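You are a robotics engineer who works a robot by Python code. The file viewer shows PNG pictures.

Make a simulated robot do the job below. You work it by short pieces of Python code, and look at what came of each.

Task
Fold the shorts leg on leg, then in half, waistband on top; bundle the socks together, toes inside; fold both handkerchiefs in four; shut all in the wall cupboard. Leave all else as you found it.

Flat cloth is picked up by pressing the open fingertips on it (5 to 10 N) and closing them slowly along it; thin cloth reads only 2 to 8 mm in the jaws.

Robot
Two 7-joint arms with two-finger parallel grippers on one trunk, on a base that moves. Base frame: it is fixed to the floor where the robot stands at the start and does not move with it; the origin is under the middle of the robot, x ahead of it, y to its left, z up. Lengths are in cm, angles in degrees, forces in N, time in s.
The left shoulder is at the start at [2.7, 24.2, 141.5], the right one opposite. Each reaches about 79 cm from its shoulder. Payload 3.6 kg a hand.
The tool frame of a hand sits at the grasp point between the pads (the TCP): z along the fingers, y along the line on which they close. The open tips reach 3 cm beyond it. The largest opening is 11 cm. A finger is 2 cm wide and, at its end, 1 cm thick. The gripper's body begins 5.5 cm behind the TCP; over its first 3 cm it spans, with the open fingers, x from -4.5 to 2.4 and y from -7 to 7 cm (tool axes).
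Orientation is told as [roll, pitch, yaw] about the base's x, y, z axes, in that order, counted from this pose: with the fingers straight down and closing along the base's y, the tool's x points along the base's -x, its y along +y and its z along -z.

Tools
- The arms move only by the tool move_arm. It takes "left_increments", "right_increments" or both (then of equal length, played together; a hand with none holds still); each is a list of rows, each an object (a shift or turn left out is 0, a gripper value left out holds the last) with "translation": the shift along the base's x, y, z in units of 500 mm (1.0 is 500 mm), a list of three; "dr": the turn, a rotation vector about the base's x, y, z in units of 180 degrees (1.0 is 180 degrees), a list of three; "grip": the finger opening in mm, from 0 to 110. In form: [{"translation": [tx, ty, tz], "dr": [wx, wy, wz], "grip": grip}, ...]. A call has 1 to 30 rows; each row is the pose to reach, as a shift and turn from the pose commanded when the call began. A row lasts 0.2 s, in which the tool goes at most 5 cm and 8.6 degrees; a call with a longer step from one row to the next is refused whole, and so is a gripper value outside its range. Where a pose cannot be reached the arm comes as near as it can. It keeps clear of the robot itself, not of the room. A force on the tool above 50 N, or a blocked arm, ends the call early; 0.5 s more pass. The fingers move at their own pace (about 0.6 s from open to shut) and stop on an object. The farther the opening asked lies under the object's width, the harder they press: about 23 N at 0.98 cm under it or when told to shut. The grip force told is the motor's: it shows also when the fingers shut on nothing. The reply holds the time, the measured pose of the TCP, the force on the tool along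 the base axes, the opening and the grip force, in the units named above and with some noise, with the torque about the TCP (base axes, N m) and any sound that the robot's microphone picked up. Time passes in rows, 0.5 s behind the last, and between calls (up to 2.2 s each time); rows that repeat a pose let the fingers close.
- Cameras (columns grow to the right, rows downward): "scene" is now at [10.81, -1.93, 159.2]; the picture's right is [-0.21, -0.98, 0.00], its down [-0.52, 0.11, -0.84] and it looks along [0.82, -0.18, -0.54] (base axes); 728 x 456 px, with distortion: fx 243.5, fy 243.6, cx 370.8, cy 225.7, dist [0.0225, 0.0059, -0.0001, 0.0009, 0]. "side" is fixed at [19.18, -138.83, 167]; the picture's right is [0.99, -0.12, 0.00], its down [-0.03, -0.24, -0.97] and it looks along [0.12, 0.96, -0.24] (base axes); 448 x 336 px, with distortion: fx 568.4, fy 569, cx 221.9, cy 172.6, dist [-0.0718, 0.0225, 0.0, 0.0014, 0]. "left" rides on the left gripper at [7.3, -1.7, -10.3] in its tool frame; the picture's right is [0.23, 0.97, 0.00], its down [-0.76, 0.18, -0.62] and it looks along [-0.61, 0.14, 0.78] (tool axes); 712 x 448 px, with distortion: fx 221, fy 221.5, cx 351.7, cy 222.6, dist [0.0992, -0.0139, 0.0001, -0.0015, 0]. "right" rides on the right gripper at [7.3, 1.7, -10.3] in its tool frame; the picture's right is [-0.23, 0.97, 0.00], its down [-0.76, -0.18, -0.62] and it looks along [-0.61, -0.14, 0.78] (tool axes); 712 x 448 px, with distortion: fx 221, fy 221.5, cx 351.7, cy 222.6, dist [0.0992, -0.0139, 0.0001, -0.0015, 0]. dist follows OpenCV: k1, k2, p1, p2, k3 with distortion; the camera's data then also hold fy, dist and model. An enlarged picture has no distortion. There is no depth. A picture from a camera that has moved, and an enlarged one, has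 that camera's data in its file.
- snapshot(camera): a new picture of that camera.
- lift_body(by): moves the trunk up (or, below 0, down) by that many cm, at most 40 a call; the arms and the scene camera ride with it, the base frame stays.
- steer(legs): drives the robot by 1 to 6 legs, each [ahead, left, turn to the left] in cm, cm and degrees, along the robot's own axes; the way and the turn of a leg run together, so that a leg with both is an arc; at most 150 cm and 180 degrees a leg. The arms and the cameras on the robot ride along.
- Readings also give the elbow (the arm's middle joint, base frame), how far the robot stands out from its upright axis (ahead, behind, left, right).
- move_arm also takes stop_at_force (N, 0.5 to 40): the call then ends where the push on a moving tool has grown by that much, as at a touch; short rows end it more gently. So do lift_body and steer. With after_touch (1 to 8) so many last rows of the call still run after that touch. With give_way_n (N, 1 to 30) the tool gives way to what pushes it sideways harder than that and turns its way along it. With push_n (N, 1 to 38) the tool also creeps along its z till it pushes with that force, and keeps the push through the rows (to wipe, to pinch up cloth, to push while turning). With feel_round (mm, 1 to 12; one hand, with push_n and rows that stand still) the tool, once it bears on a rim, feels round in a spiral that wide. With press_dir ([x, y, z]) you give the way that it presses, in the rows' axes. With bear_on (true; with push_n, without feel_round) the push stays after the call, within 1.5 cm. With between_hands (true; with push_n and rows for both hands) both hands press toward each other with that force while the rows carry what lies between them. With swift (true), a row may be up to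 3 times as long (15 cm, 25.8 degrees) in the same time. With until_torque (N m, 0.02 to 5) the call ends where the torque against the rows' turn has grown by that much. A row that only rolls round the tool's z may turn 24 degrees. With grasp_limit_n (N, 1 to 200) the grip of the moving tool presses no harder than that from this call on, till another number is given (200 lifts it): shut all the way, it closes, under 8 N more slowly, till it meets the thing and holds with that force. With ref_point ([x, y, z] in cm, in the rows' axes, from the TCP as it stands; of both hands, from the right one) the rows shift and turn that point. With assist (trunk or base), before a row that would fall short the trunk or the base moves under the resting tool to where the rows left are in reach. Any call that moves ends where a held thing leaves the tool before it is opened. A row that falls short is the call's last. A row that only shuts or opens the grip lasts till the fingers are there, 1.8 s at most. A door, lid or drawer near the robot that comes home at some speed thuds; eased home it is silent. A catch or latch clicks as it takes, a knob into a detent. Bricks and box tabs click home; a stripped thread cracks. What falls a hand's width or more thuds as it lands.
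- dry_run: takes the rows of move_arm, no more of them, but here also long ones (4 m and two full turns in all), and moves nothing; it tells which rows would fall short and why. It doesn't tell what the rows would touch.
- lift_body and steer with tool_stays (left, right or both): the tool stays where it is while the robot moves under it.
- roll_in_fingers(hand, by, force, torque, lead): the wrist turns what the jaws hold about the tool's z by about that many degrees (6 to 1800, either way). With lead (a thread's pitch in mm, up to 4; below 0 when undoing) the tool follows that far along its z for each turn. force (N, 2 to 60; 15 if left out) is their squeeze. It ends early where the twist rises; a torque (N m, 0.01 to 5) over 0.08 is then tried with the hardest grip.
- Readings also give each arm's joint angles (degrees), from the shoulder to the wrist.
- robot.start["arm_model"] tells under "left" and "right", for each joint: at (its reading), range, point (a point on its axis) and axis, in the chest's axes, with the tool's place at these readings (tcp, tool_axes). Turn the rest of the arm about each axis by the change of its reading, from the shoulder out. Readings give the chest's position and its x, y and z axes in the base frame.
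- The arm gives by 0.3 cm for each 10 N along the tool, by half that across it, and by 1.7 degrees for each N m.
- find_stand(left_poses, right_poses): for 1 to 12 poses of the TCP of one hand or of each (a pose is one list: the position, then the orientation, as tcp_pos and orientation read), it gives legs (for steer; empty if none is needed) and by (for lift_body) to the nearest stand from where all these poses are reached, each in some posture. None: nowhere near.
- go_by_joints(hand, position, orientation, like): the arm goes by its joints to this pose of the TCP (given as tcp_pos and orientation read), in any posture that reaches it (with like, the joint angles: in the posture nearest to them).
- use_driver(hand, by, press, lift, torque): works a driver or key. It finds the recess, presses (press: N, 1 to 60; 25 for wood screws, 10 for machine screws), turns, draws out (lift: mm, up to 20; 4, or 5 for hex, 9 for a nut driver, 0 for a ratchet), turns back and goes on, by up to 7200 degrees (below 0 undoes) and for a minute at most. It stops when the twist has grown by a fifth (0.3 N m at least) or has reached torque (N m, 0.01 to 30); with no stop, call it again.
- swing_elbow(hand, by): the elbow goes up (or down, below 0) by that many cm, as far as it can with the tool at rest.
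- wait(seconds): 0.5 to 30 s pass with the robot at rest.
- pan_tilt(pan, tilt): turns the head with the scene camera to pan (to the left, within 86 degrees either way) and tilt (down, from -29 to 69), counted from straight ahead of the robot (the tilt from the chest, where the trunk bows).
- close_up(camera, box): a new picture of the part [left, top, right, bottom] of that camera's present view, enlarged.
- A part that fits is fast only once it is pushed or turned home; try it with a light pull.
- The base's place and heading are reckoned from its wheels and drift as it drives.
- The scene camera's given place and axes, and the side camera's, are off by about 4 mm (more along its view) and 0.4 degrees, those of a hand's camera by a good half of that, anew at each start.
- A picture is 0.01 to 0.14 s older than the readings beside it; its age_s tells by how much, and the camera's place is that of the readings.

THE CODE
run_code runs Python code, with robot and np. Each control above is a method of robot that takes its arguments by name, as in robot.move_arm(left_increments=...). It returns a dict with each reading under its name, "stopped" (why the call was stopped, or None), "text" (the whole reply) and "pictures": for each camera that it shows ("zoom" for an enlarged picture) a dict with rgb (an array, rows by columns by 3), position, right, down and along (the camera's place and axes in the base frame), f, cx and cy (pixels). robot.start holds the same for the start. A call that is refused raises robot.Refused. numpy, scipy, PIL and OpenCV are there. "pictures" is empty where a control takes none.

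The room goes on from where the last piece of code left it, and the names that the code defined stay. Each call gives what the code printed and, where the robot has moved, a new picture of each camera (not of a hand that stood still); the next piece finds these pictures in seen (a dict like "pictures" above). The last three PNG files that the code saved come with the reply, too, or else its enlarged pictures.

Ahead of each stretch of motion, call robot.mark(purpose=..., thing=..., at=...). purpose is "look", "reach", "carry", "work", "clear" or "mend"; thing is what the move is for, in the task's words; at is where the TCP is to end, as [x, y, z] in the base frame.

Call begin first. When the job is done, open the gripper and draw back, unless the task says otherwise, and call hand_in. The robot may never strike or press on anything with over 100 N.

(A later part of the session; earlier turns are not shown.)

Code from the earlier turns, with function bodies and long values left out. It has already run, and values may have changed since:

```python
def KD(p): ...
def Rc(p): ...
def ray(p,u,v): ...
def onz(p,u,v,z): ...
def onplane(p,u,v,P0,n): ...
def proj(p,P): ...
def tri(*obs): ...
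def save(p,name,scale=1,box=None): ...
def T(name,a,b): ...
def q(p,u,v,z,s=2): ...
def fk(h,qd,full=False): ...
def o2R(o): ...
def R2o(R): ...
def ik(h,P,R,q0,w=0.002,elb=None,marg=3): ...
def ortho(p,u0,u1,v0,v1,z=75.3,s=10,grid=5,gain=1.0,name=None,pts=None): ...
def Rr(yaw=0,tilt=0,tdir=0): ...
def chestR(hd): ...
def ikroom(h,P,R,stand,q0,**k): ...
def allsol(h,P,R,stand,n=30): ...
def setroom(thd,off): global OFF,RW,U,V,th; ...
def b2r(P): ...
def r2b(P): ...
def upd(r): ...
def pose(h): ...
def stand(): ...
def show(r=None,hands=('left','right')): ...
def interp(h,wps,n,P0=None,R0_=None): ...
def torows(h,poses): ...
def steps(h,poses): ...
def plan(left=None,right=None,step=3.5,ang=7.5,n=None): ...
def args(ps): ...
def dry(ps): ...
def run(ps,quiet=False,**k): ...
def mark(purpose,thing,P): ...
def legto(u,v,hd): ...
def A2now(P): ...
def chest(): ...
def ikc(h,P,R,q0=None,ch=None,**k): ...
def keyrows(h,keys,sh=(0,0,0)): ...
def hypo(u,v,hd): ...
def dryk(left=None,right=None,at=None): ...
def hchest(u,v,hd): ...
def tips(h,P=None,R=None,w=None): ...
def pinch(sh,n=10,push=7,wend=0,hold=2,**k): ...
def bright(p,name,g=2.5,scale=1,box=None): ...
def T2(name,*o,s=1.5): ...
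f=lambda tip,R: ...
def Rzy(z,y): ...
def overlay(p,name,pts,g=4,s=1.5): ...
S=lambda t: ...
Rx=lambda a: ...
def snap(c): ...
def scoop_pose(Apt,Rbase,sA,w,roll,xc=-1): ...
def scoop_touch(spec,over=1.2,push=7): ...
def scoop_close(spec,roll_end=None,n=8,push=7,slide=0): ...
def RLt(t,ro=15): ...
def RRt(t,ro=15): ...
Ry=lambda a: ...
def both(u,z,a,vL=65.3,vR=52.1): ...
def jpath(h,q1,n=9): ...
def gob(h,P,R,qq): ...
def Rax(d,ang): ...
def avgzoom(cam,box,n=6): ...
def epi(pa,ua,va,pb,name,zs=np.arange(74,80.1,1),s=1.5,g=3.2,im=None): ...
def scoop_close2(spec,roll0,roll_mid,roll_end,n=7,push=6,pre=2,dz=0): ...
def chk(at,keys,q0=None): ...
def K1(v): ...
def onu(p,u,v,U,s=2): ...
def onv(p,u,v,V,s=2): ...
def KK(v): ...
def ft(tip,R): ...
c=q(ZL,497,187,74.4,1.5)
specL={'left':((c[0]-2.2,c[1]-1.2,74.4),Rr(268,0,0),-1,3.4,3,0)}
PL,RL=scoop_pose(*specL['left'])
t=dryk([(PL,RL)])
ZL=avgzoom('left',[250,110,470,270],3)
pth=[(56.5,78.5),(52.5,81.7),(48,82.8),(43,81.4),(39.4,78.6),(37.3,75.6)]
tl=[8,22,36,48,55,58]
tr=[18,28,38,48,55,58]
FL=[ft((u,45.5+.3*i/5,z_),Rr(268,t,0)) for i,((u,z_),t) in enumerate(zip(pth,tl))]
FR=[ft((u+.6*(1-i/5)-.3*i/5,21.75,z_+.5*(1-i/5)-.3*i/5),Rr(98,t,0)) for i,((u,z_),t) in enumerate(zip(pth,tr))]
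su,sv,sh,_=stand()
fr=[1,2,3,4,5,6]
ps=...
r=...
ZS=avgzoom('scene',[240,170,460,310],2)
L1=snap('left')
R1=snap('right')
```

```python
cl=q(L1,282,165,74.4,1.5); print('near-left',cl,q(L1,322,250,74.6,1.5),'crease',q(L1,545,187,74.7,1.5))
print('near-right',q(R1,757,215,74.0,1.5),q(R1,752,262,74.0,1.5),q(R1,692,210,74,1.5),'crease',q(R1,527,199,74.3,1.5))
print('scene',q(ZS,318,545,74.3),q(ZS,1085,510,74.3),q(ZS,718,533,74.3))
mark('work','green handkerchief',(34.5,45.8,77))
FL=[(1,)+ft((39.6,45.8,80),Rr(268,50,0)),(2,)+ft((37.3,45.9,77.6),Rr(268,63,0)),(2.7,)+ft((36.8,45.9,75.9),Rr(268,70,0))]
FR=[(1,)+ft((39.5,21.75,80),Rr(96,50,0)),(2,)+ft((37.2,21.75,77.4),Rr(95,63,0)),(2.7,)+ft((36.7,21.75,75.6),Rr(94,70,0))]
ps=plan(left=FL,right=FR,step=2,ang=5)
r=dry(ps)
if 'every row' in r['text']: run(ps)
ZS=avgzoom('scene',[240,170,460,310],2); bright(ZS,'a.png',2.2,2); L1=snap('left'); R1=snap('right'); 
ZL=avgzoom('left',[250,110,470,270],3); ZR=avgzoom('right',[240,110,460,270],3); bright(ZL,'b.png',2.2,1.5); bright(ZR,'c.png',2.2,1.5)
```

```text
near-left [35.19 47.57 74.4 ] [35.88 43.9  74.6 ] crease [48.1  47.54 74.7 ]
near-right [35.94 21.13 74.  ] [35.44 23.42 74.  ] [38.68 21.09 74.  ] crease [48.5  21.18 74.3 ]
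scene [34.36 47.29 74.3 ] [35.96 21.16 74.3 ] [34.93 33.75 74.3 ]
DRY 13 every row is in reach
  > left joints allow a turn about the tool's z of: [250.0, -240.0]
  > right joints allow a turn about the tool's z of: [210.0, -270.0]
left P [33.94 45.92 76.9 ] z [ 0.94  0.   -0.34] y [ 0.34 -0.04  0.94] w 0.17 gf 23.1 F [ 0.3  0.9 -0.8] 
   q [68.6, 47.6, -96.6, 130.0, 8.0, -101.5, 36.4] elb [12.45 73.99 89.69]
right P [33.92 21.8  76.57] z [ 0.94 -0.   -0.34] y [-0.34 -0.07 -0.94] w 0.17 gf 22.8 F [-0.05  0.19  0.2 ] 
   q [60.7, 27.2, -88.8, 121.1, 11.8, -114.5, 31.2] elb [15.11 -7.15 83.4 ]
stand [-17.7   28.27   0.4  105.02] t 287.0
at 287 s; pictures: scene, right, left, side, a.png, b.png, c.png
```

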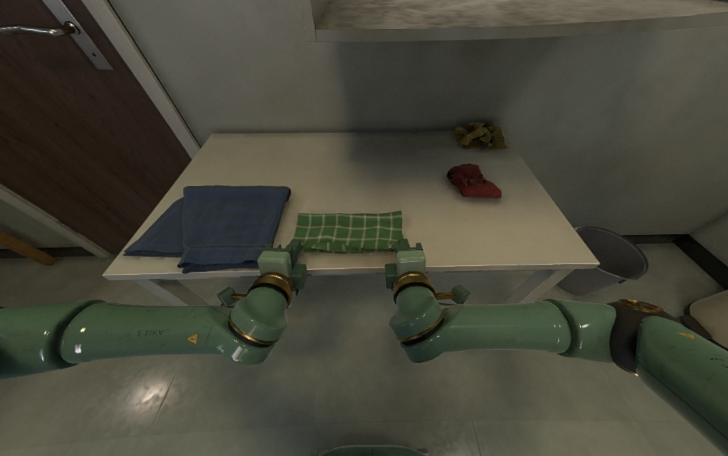

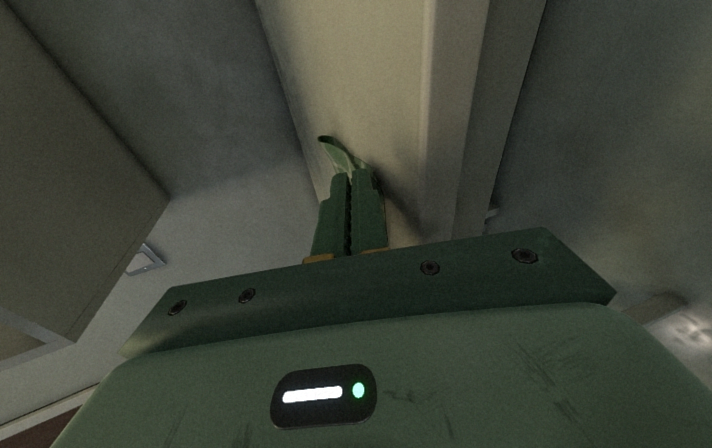

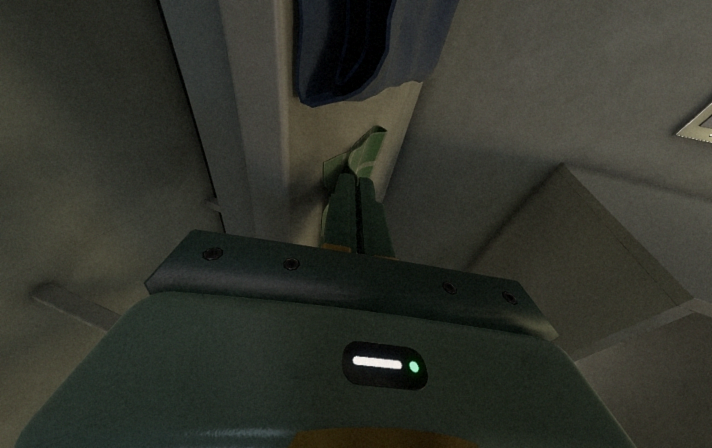

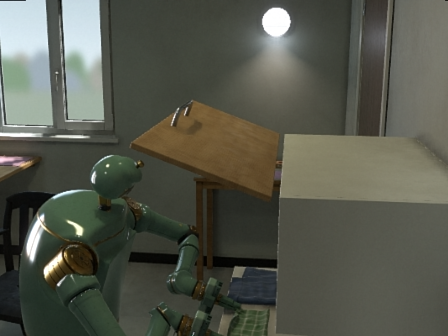

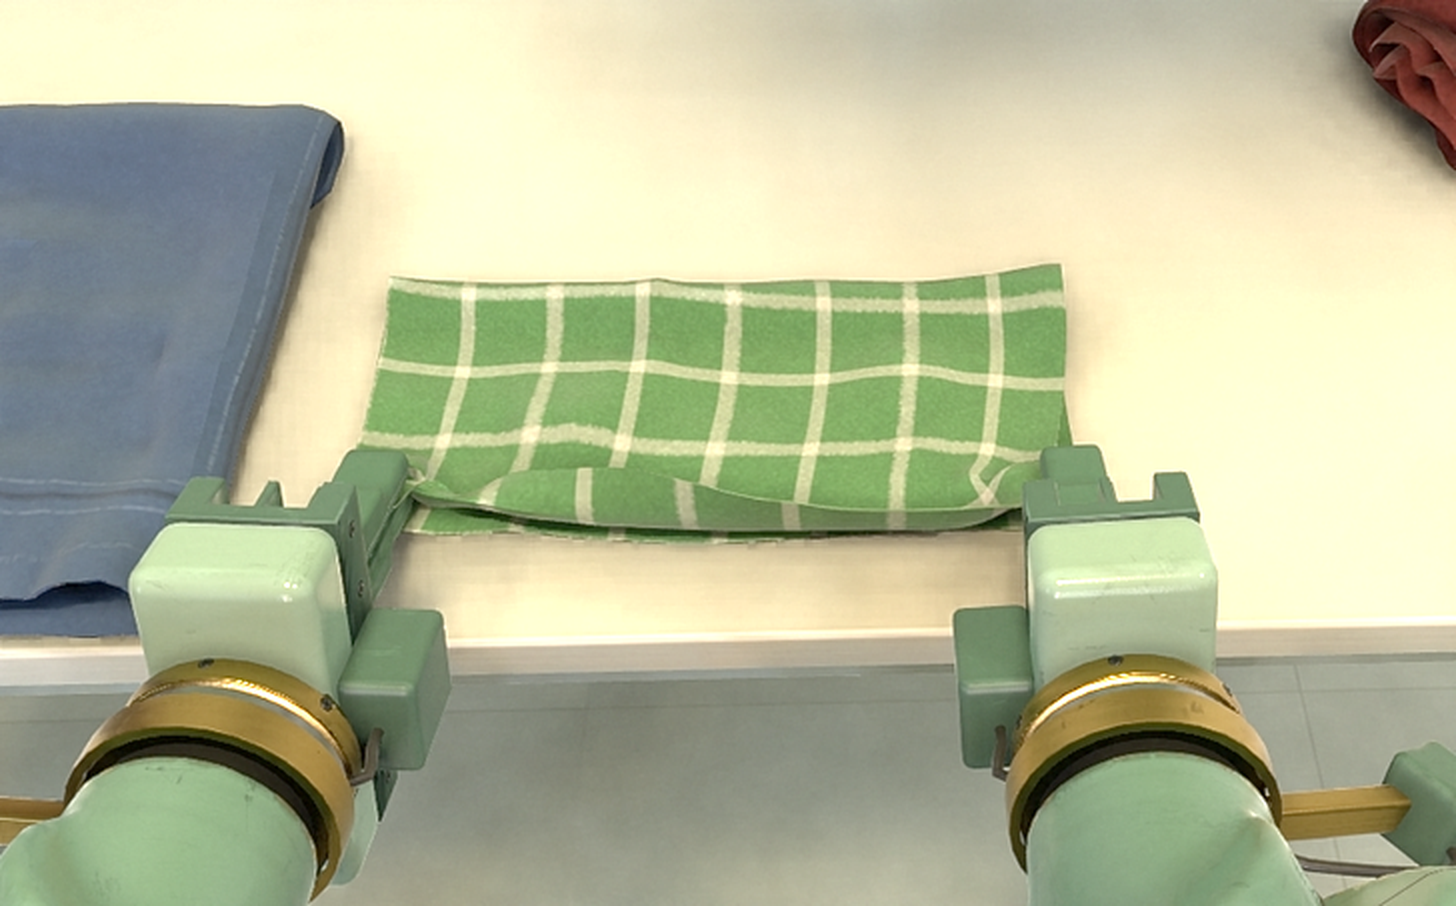

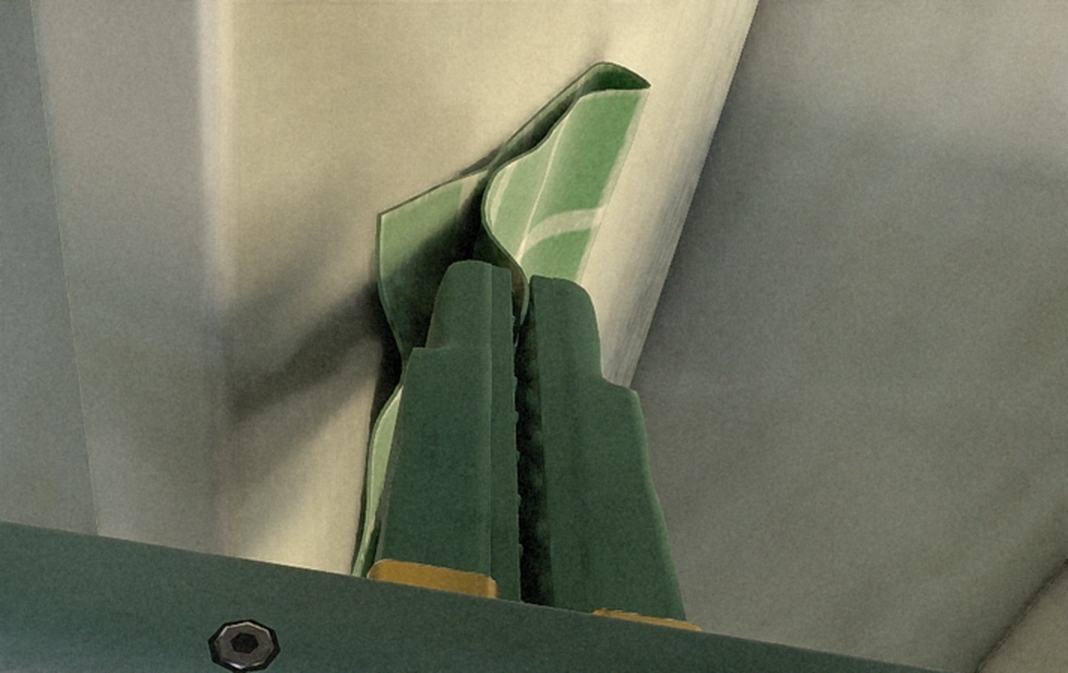

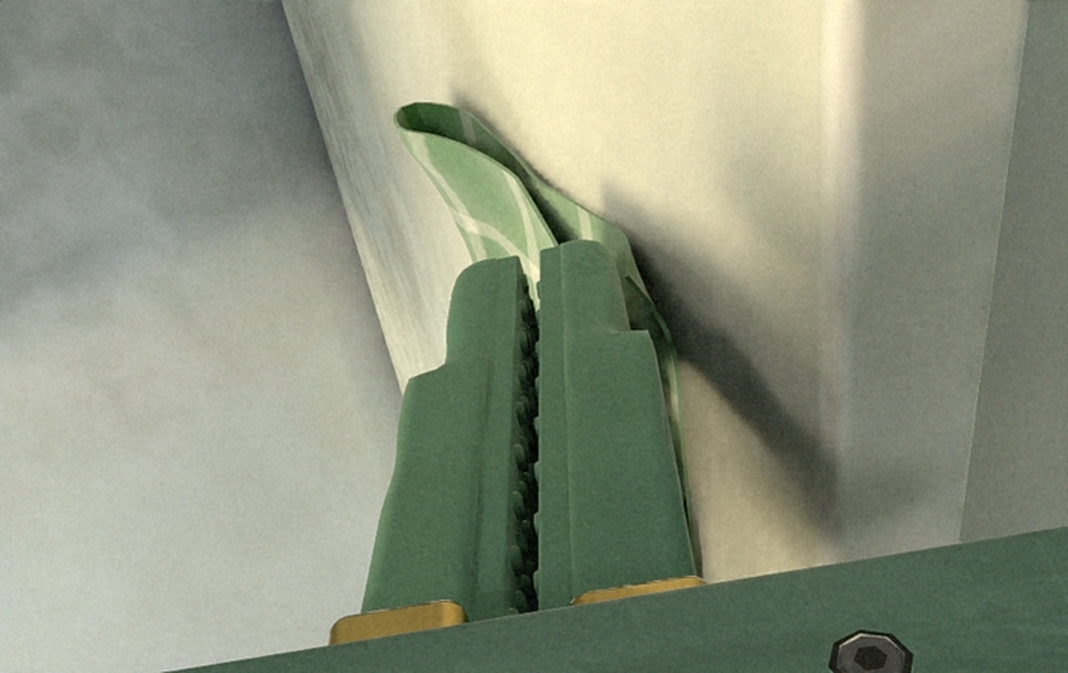

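```python
mark('clear','green handkerchief',(29,45.9,81))
W={}
for h in ('left','right'):
    P0,R0h=pose(h); up=R0h[:,1]*np.sign(R0h[2,1])
    W[h]=[(P0+up*.5,R0h,14),(P0+up*.9,R0h,22),(P0+up*1.0+[-.8,0,0],R0h,24),(P0+up*1.0+[-2.2,0,.1],R0h,24),(P0+up*1.0+[-3.6,0,.8],R0h,24),(P0+up*1.0+[-4.3,0,2.2],R0h,24)]
r=dry(W)
if 'every row' in r['text']: run(W)
ZS=avgzoom('scene',[260,180,440,290],2); bright(ZS,'a.png',2.0,2)
ZL=avgzoom('left',[250,90,470,250],3); ZR=avgzoom('right',[240,90,460,250],3); bright(ZL,'b.png',2.2,1.5); bright(ZR,'c.png',2.2,1.5)
```

```text
DRY 6 every row is in reach
  > left joints allow a turn about the tool's z of: [260.0, -230.0]
  > right joints allow a turn about the tool's z of: [210.0, -280.0]
left P [30.04 45.86 80.04] z [ 0.94 -0.   -0.35] y [ 0.35 -0.04  0.94] w 2.48 gf 0.1 F [ 0.59  0.55 -0.8 ] 
   q [64.5, 49.5, -93.0, 140.4, 11.5, -111.3, 35.2] elb [10.95 74.68 89.09]
right P [29.95 21.83 79.7 ] z [ 0.94 -0.   -0.34] y [-0.34 -0.07 -0.94] w 2.42 gf 0.0 F [0.19 0.05 0.3 ] 
   q [55.7, 26.4, -85.5, 130.7, 14.4, -125.7, 30.0] elb [13.46 -6.72 81.7 ]
stand [-17.7   28.27   0.4  105.02] t 288.9
at 289 s; pictures: scene, right, left, side, a.png, b.png, c.png
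```

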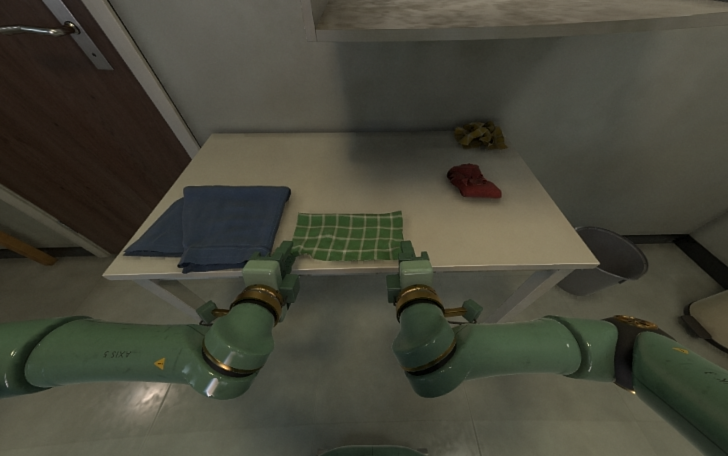

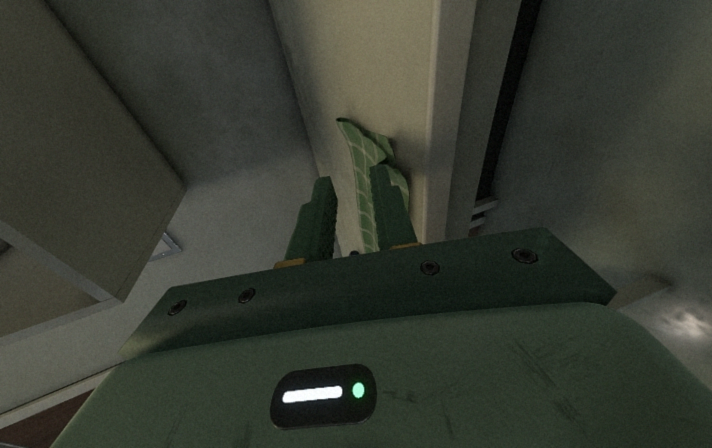

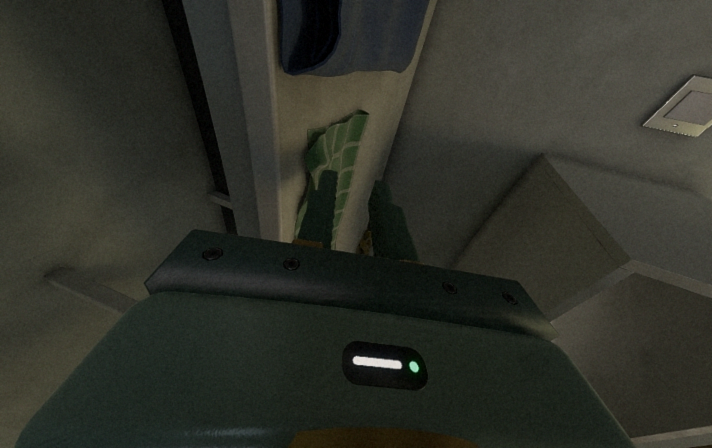

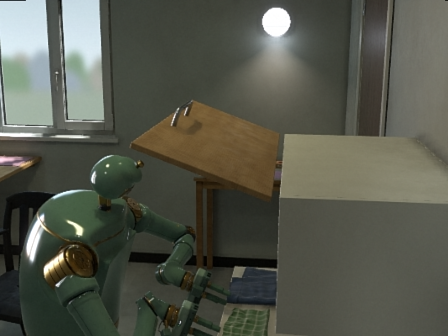

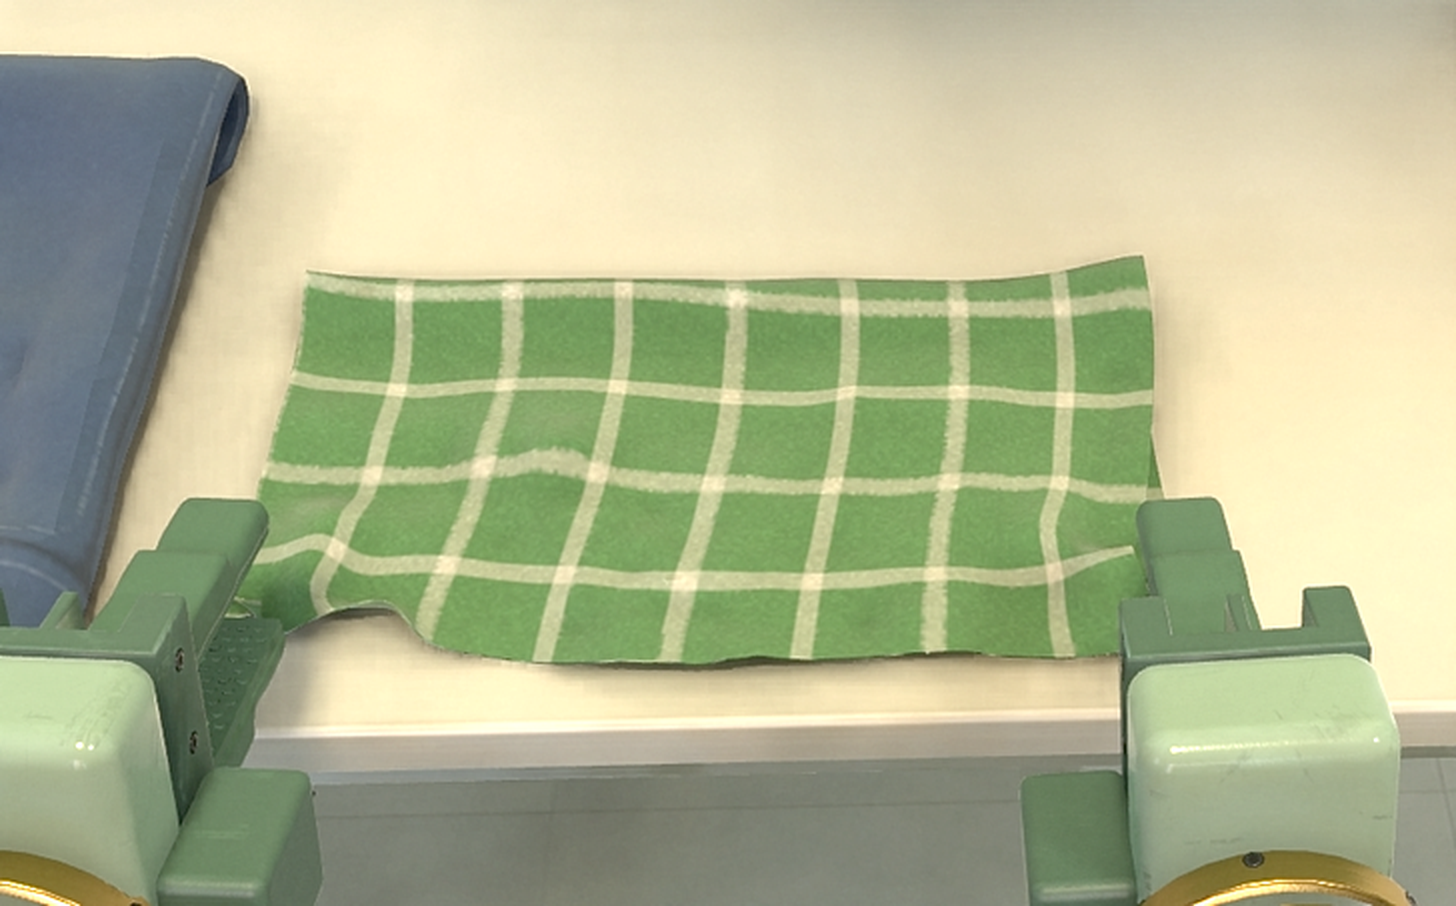

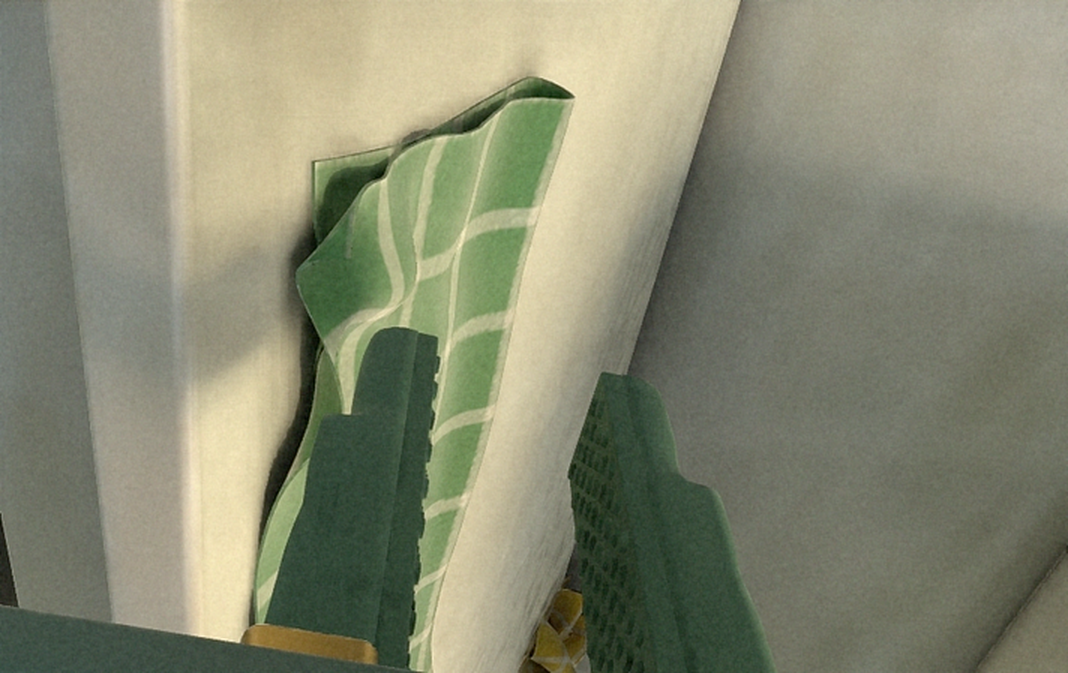

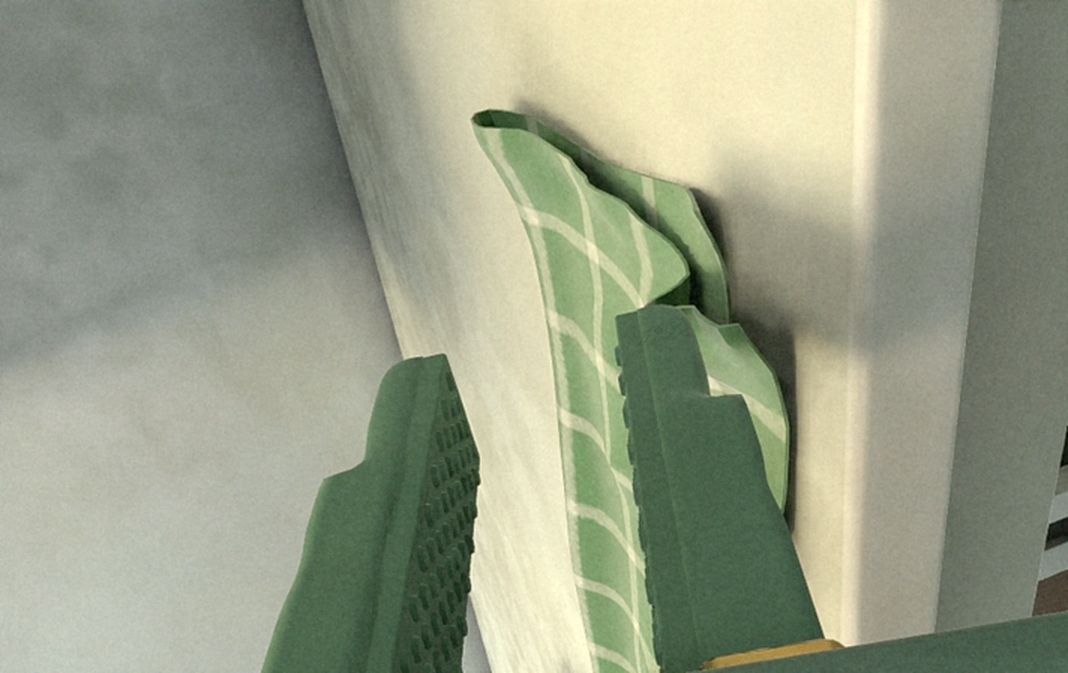

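```python
print('LL',q(ZL,313,160,74.4,1.5),'UL',q(ZL,297,270,74.6,1.5),q(ZL,297,270,75,1.5))
print('LR',q(ZR,695,190,74.0,1.5),q(ZR,722,255,74.1,1.5),'UR',q(ZR,738,325,74.3,1.5),q(ZR,738,325,75,1.5),q(ZR,690,270,75.5,1.5))
T2('crease R',(ZR,472,120),(ZS,1143*.75,256*.75),s=1.5); T2('crease L',(ZL,574,97),(ZS,307*.75,271*.75),s=1.5)
T2('s7 edge',(ZR,783,415),(ZS,1065*.75,654*.75),s=1.5)
ortho(ZS,28,54,14,54,74.5,30,5,2,'a.png')
ZD=avgzoom('side',[215,295,285,336],2); bright(ZD,'b.png',2,1.5)
```

```text
LL [35.14 47.84 74.4 ] UL [34.45 46.15 74.6 ] [33.7  46.52 75.  ]
LR [36.4 20.7 74. ] [35.26 21.58 74.1 ] UR [34.38 22.57 74.3 ] [33.07 21.85 75.  ] [33.7  20.95 75.5 ]
crease R [46.84 21.18 75.27] [0.17, 0.17]
crease L [45.99 47.21 75.65] [0.49, 0.49]
s7 edge [33.41 24.23 73.87] [0.11, 0.11]
at 289 s; pictures: a.png, b.png
```

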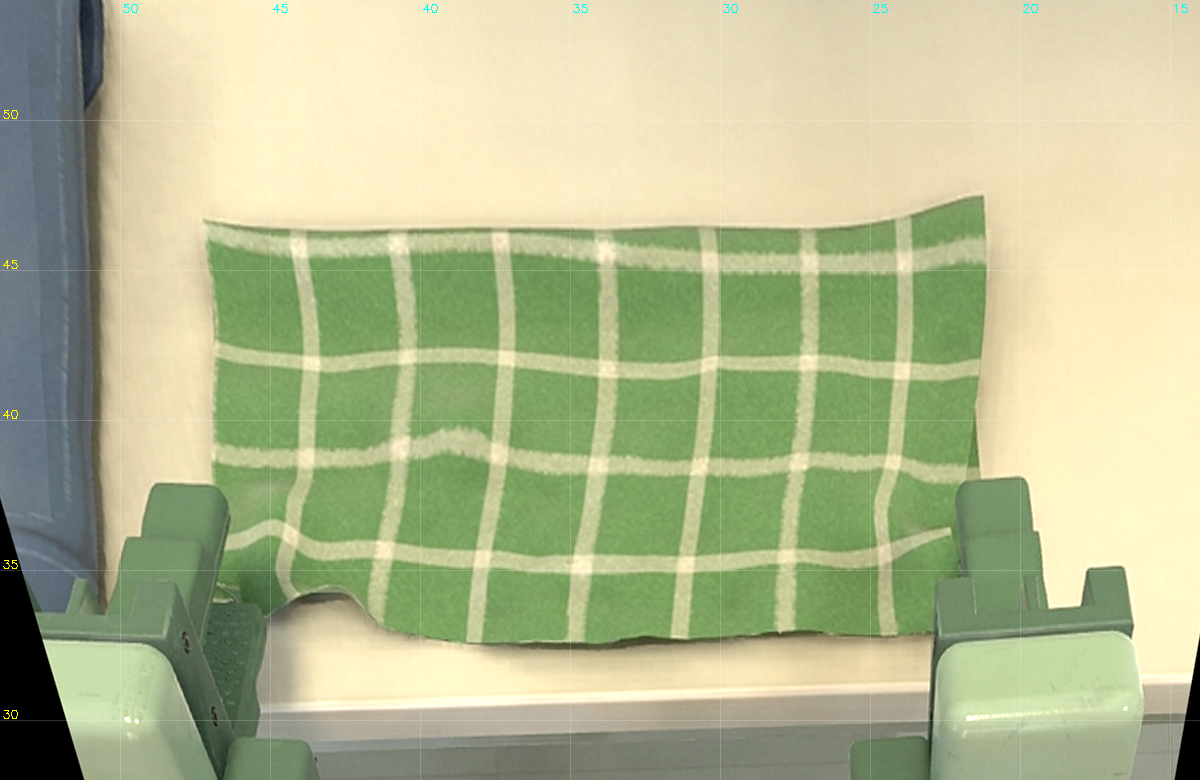

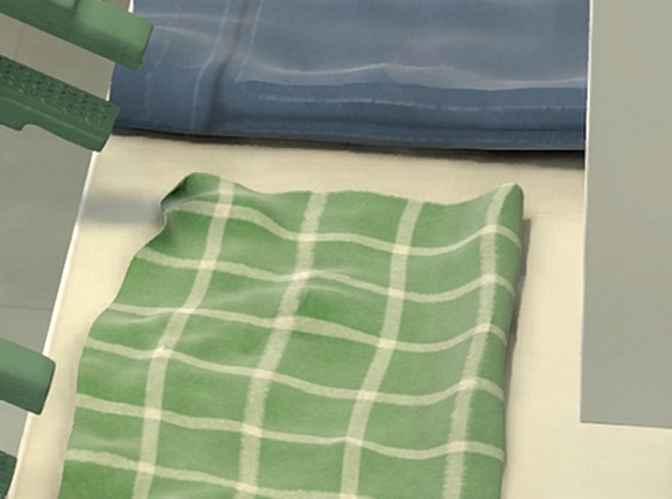

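```python
RbL=Rr(180,0,0)
Ph,Rhh=scoop_pose((39.6,23.6,77.3),RbL,-1,3.6,4,0); print(Ph,Rhh[:,2],Rhh[:,1])
Pl,Rl=pose('left'); Pr,Rr_=pose('right')
mark('reach','green handkerchief',Ph)
ps=plan(left=[(.3,(33,43,84.5),Rr(245,50,0),30),(.72,(38.5,29,84),Rr(200,15,0),36),(1,Ph,Rhh,36)],right=[(.5,(32,8,84),Rr(96,55,0),30),(1,(36,3,86),Rr(96,45,0),34)],step=3.5)
for h in ps:
    qq=None
    for P,R,g in ps[h][2::3]:
        qq,e,pts=ikc(h,P,R,qq); print(h,np.round(qq),round(float(e),2),'elb',np.round(pts[3]),'wr',np.round(pts[5]))
r=dry(ps)
if 'every row' in r['text']: run(ps)
L1=snap('left'); ZS=avgzoom('scene',[260,180,440,290],2); bright(ZS,'a.png',2.0,2)
ZL=avgzoom('left',[210,70,490,270],3); bright(ZL,'b.png',2.2,2); ortho(ZL,30,50,14,40,74.5,30,5,2,'c.png')
```

```text
[39.6  21.6  80.17] [ 0.    0.07 -1.  ] [-0.   -1.   -0.07]
left [  71.   48.  -89.  141.   28. -112.   25.] 0.92 elb [13. 74. 91.] wr [15. 45. 90.]
left [  80.   45.  -85.  141.   52. -118.   16.] 0.01 elb [16. 73. 94.] wr [17. 44. 95.]
left [  87.   39.  -82.  133.   70. -114.   -1.] 0.0 elb [19. 70. 96.] wr [21. 42. 98.]
left [  92.   27.  -80.  116.   87. -113.  -23.] 0.0 elb [23. 65. 97.] wr [ 28.  36. 101.]
left [  95.   12.  -79.   94.  102. -118.  -42.] 0.0 elb [25. 57. 98.] wr [ 33.  29. 102.]
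left [  94.    2.  -77.   78.  108. -121.  -57.] 0.0 elb [25. 51. 98.] wr [ 37.  25. 102.]
left [  93.   -7.  -76.   61.  109. -122.  -71.] 0.0 elb [25. 46. 98.] wr [ 39.  21. 100.]
right [  57.   34.  -82.  137.   20. -124.   28.] 0.0 elb [ 13. -11.  84.] wr [13. 18. 88.]
right [  56.   42.  -74.  141.   26. -117.   22.] 0.53 elb [ 11. -14.  85.] wr [14. 14. 91.]
right [  49.   46.  -58.  141.   33. -110.    8.] 1.83 elb [  9. -16.  85.] wr [17. 11. 93.]
right [  45.   49.  -45.  141.   44. -108.    0.] 1.73 elb [  7. -18.  86.] wr [19.  8. 95.]
right [  45.   52.  -39.  141.   53. -107.   -3.] 0.81 elb [  7. -19.  87.] wr [19.  5. 97.]
right [  47.   55.  -37.  140.   60. -106.   -4.] 0.0 elb [  7. -20.  89.] wr [20.  4. 98.]
right [  50.   55.  -36.  137.   64. -107.   -6.] 0.0 elb [  8. -20.  89.] wr [22.  3. 99.]
DRY 22 right hand would fall short: row 8, 9, 10, 11, 12, 13 (row 8: joint 4 at its end (1 is at the shoulder); short by 0.7 cm and 1.0 degrees; another posture of the arm reaches the last pose; with assist the robot looks for a place from which the rows are in reach)
at 289 s; pictures: scene, side, a.png, b.png, c.png
```

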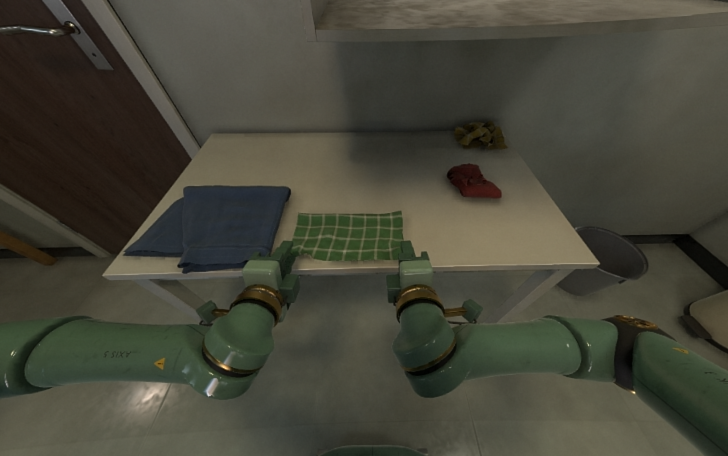

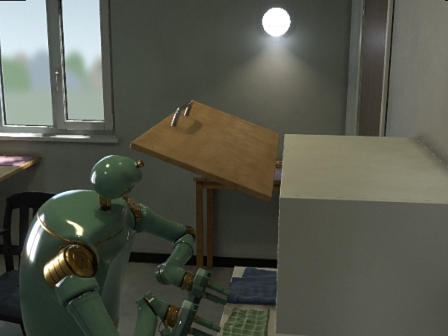

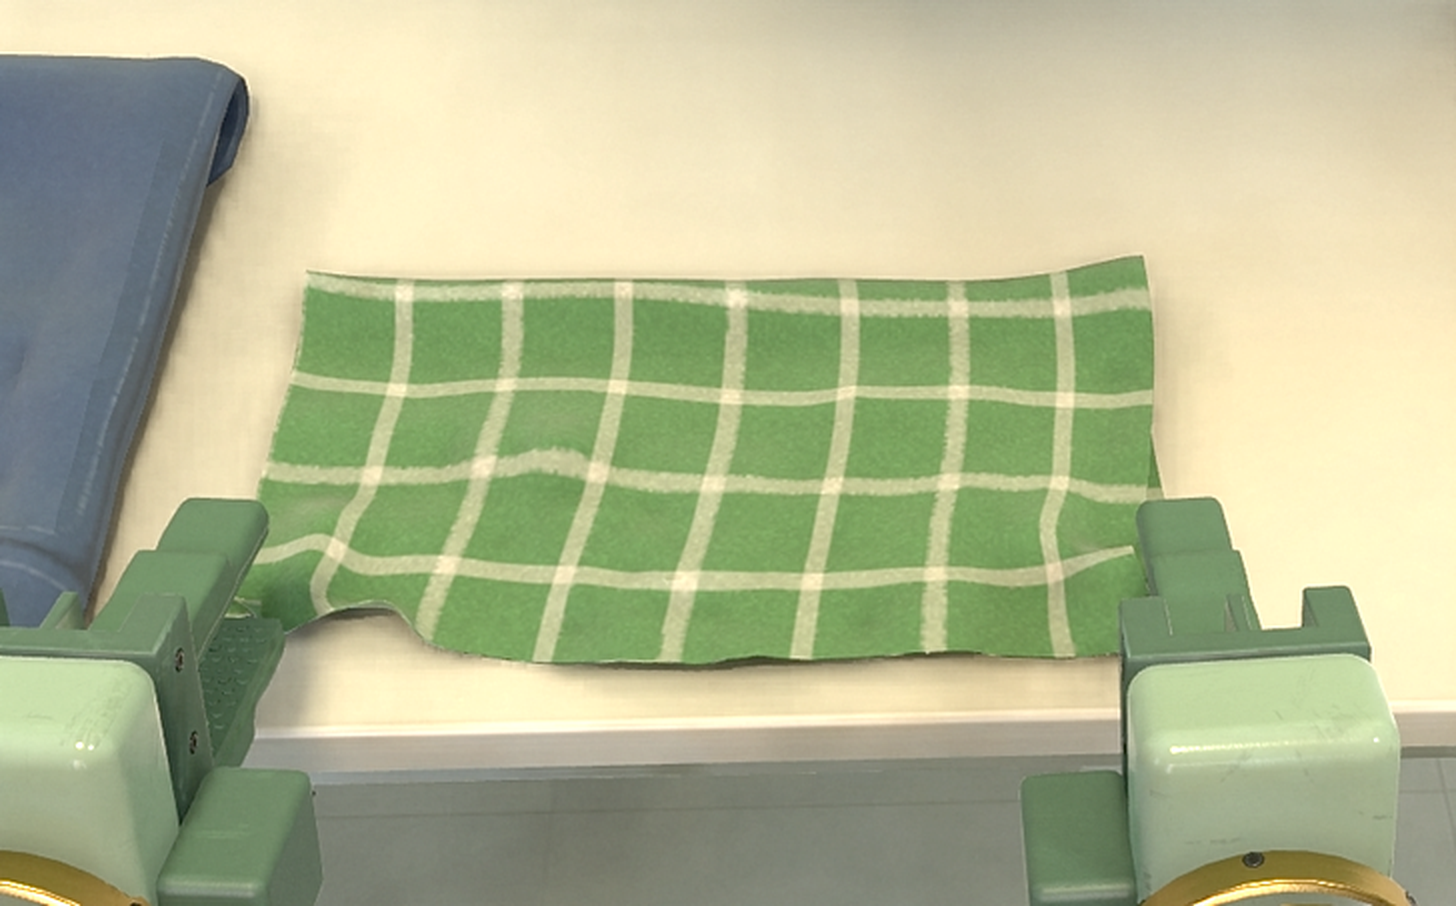

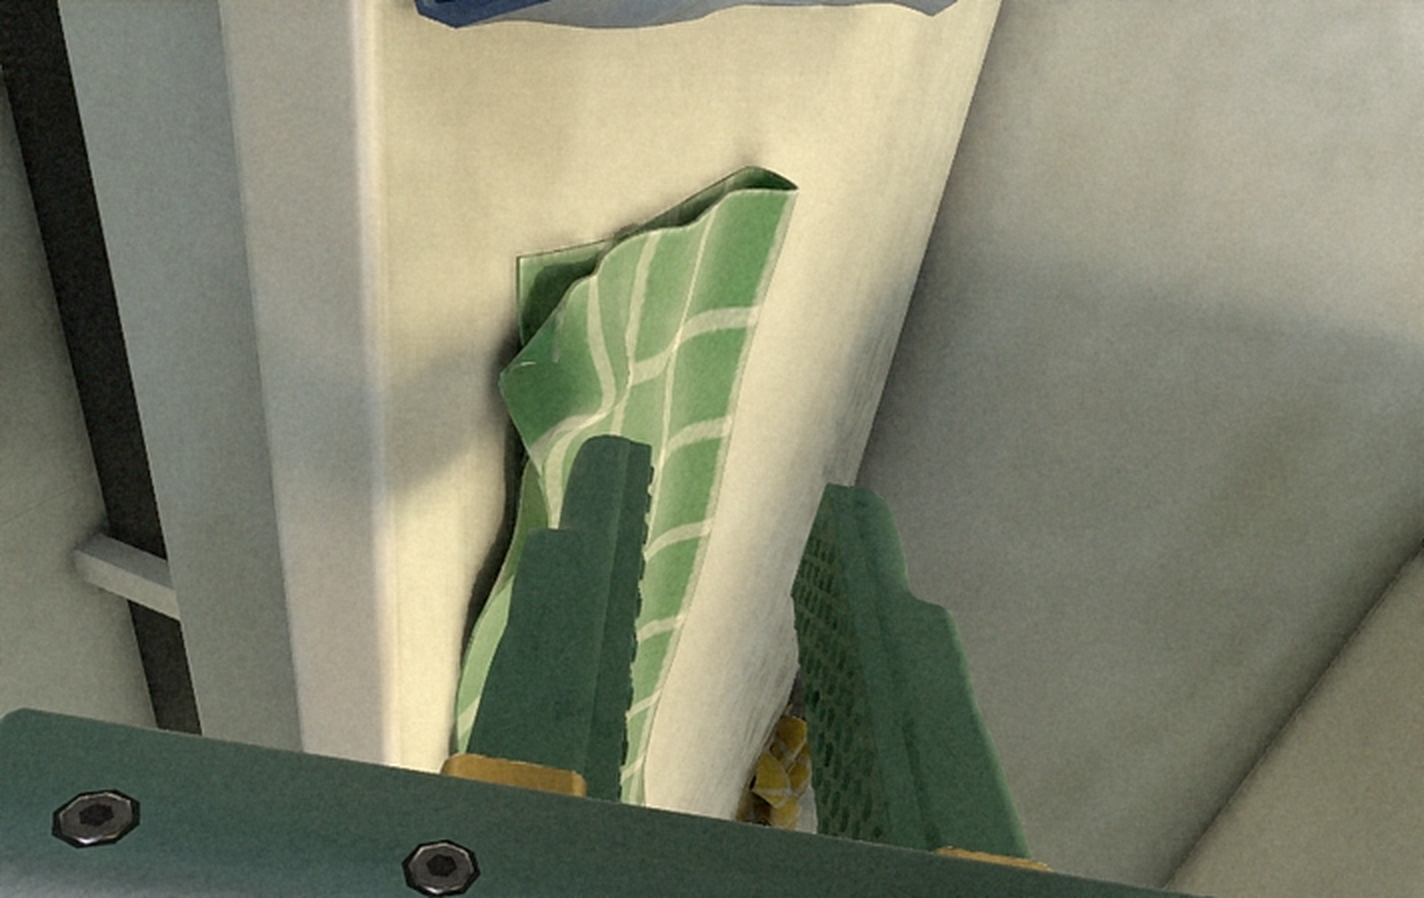

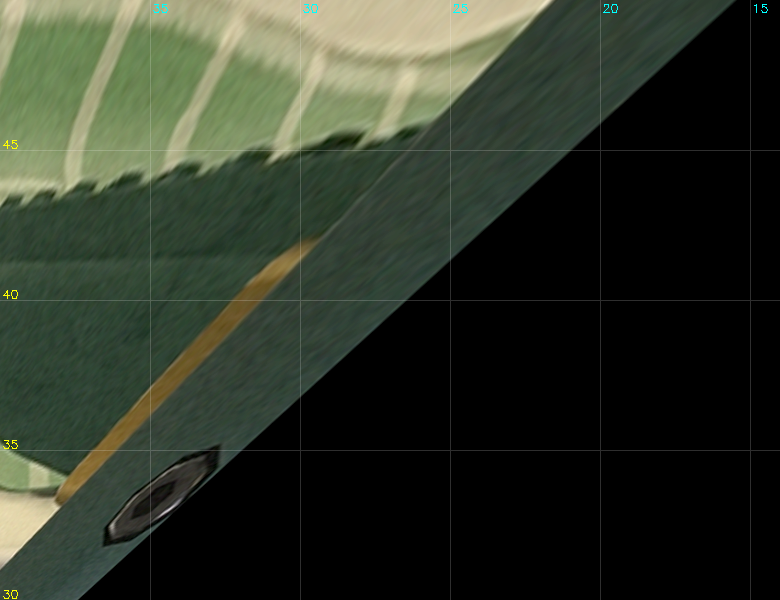

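```python
ps=plan(left=[(.3,(34,43,84.5),Rr(245,50,0),30),(.72,(38.8,29,84),Rr(200,15,0),36),(1,Ph,Rhh,36)],right=[(.5,(37,9,83.5),Rr(96,57,0),30),(1,(40,3,85),Rr(96,48,0),34)],step=3.5)
r=dry(ps)
if 'every row' in r['text']: run(ps)
L1=snap('left'); ZS=avgzoom('scene',[260,180,440,290],2); bright(ZS,'a.png',2.0,2)
ZL=avgzoom('left',[210,70,490,270],3); bright(ZL,'b.png',2.2,2); ortho(ZL,30,50,14,40,74.5,30,5,2,'c.png')
```

```text
DRY 22 every row is in reach
  > left joints allow a turn about the tool's z of: [100.0, -270.0]
  > right joints allow a turn about the tool's z of: [250.0, -180.0]
left P [39.64 21.6  80.15] z [-0.    0.07 -1.  ] y [ 0.   -1.   -0.07] w 3.6 gf 0.1 F [0.15 0.24 0.  ] 
   q [94.9, -9.6, -80.1, 56.2, 112.0, -119.0, -75.8] elb [24.42 44.89 98.5 ]
right P [40.11  2.98 85.08] z [ 0.74 -0.   -0.67] y [-0.66 -0.1  -0.74] w 3.33 gf 0.2 F [-0.05  0.19 -0.3 ] 
   q [78.5, 61.7, -70.8, 128.0, 56.7, -87.0, -0.9] elb [ 10.8  -21.68  97.01]
stand [-17.7   28.27   0.4  105.  ] t 293.8
at 294 s; pictures: scene, right, left, side, a.png, b.png, c.png
```

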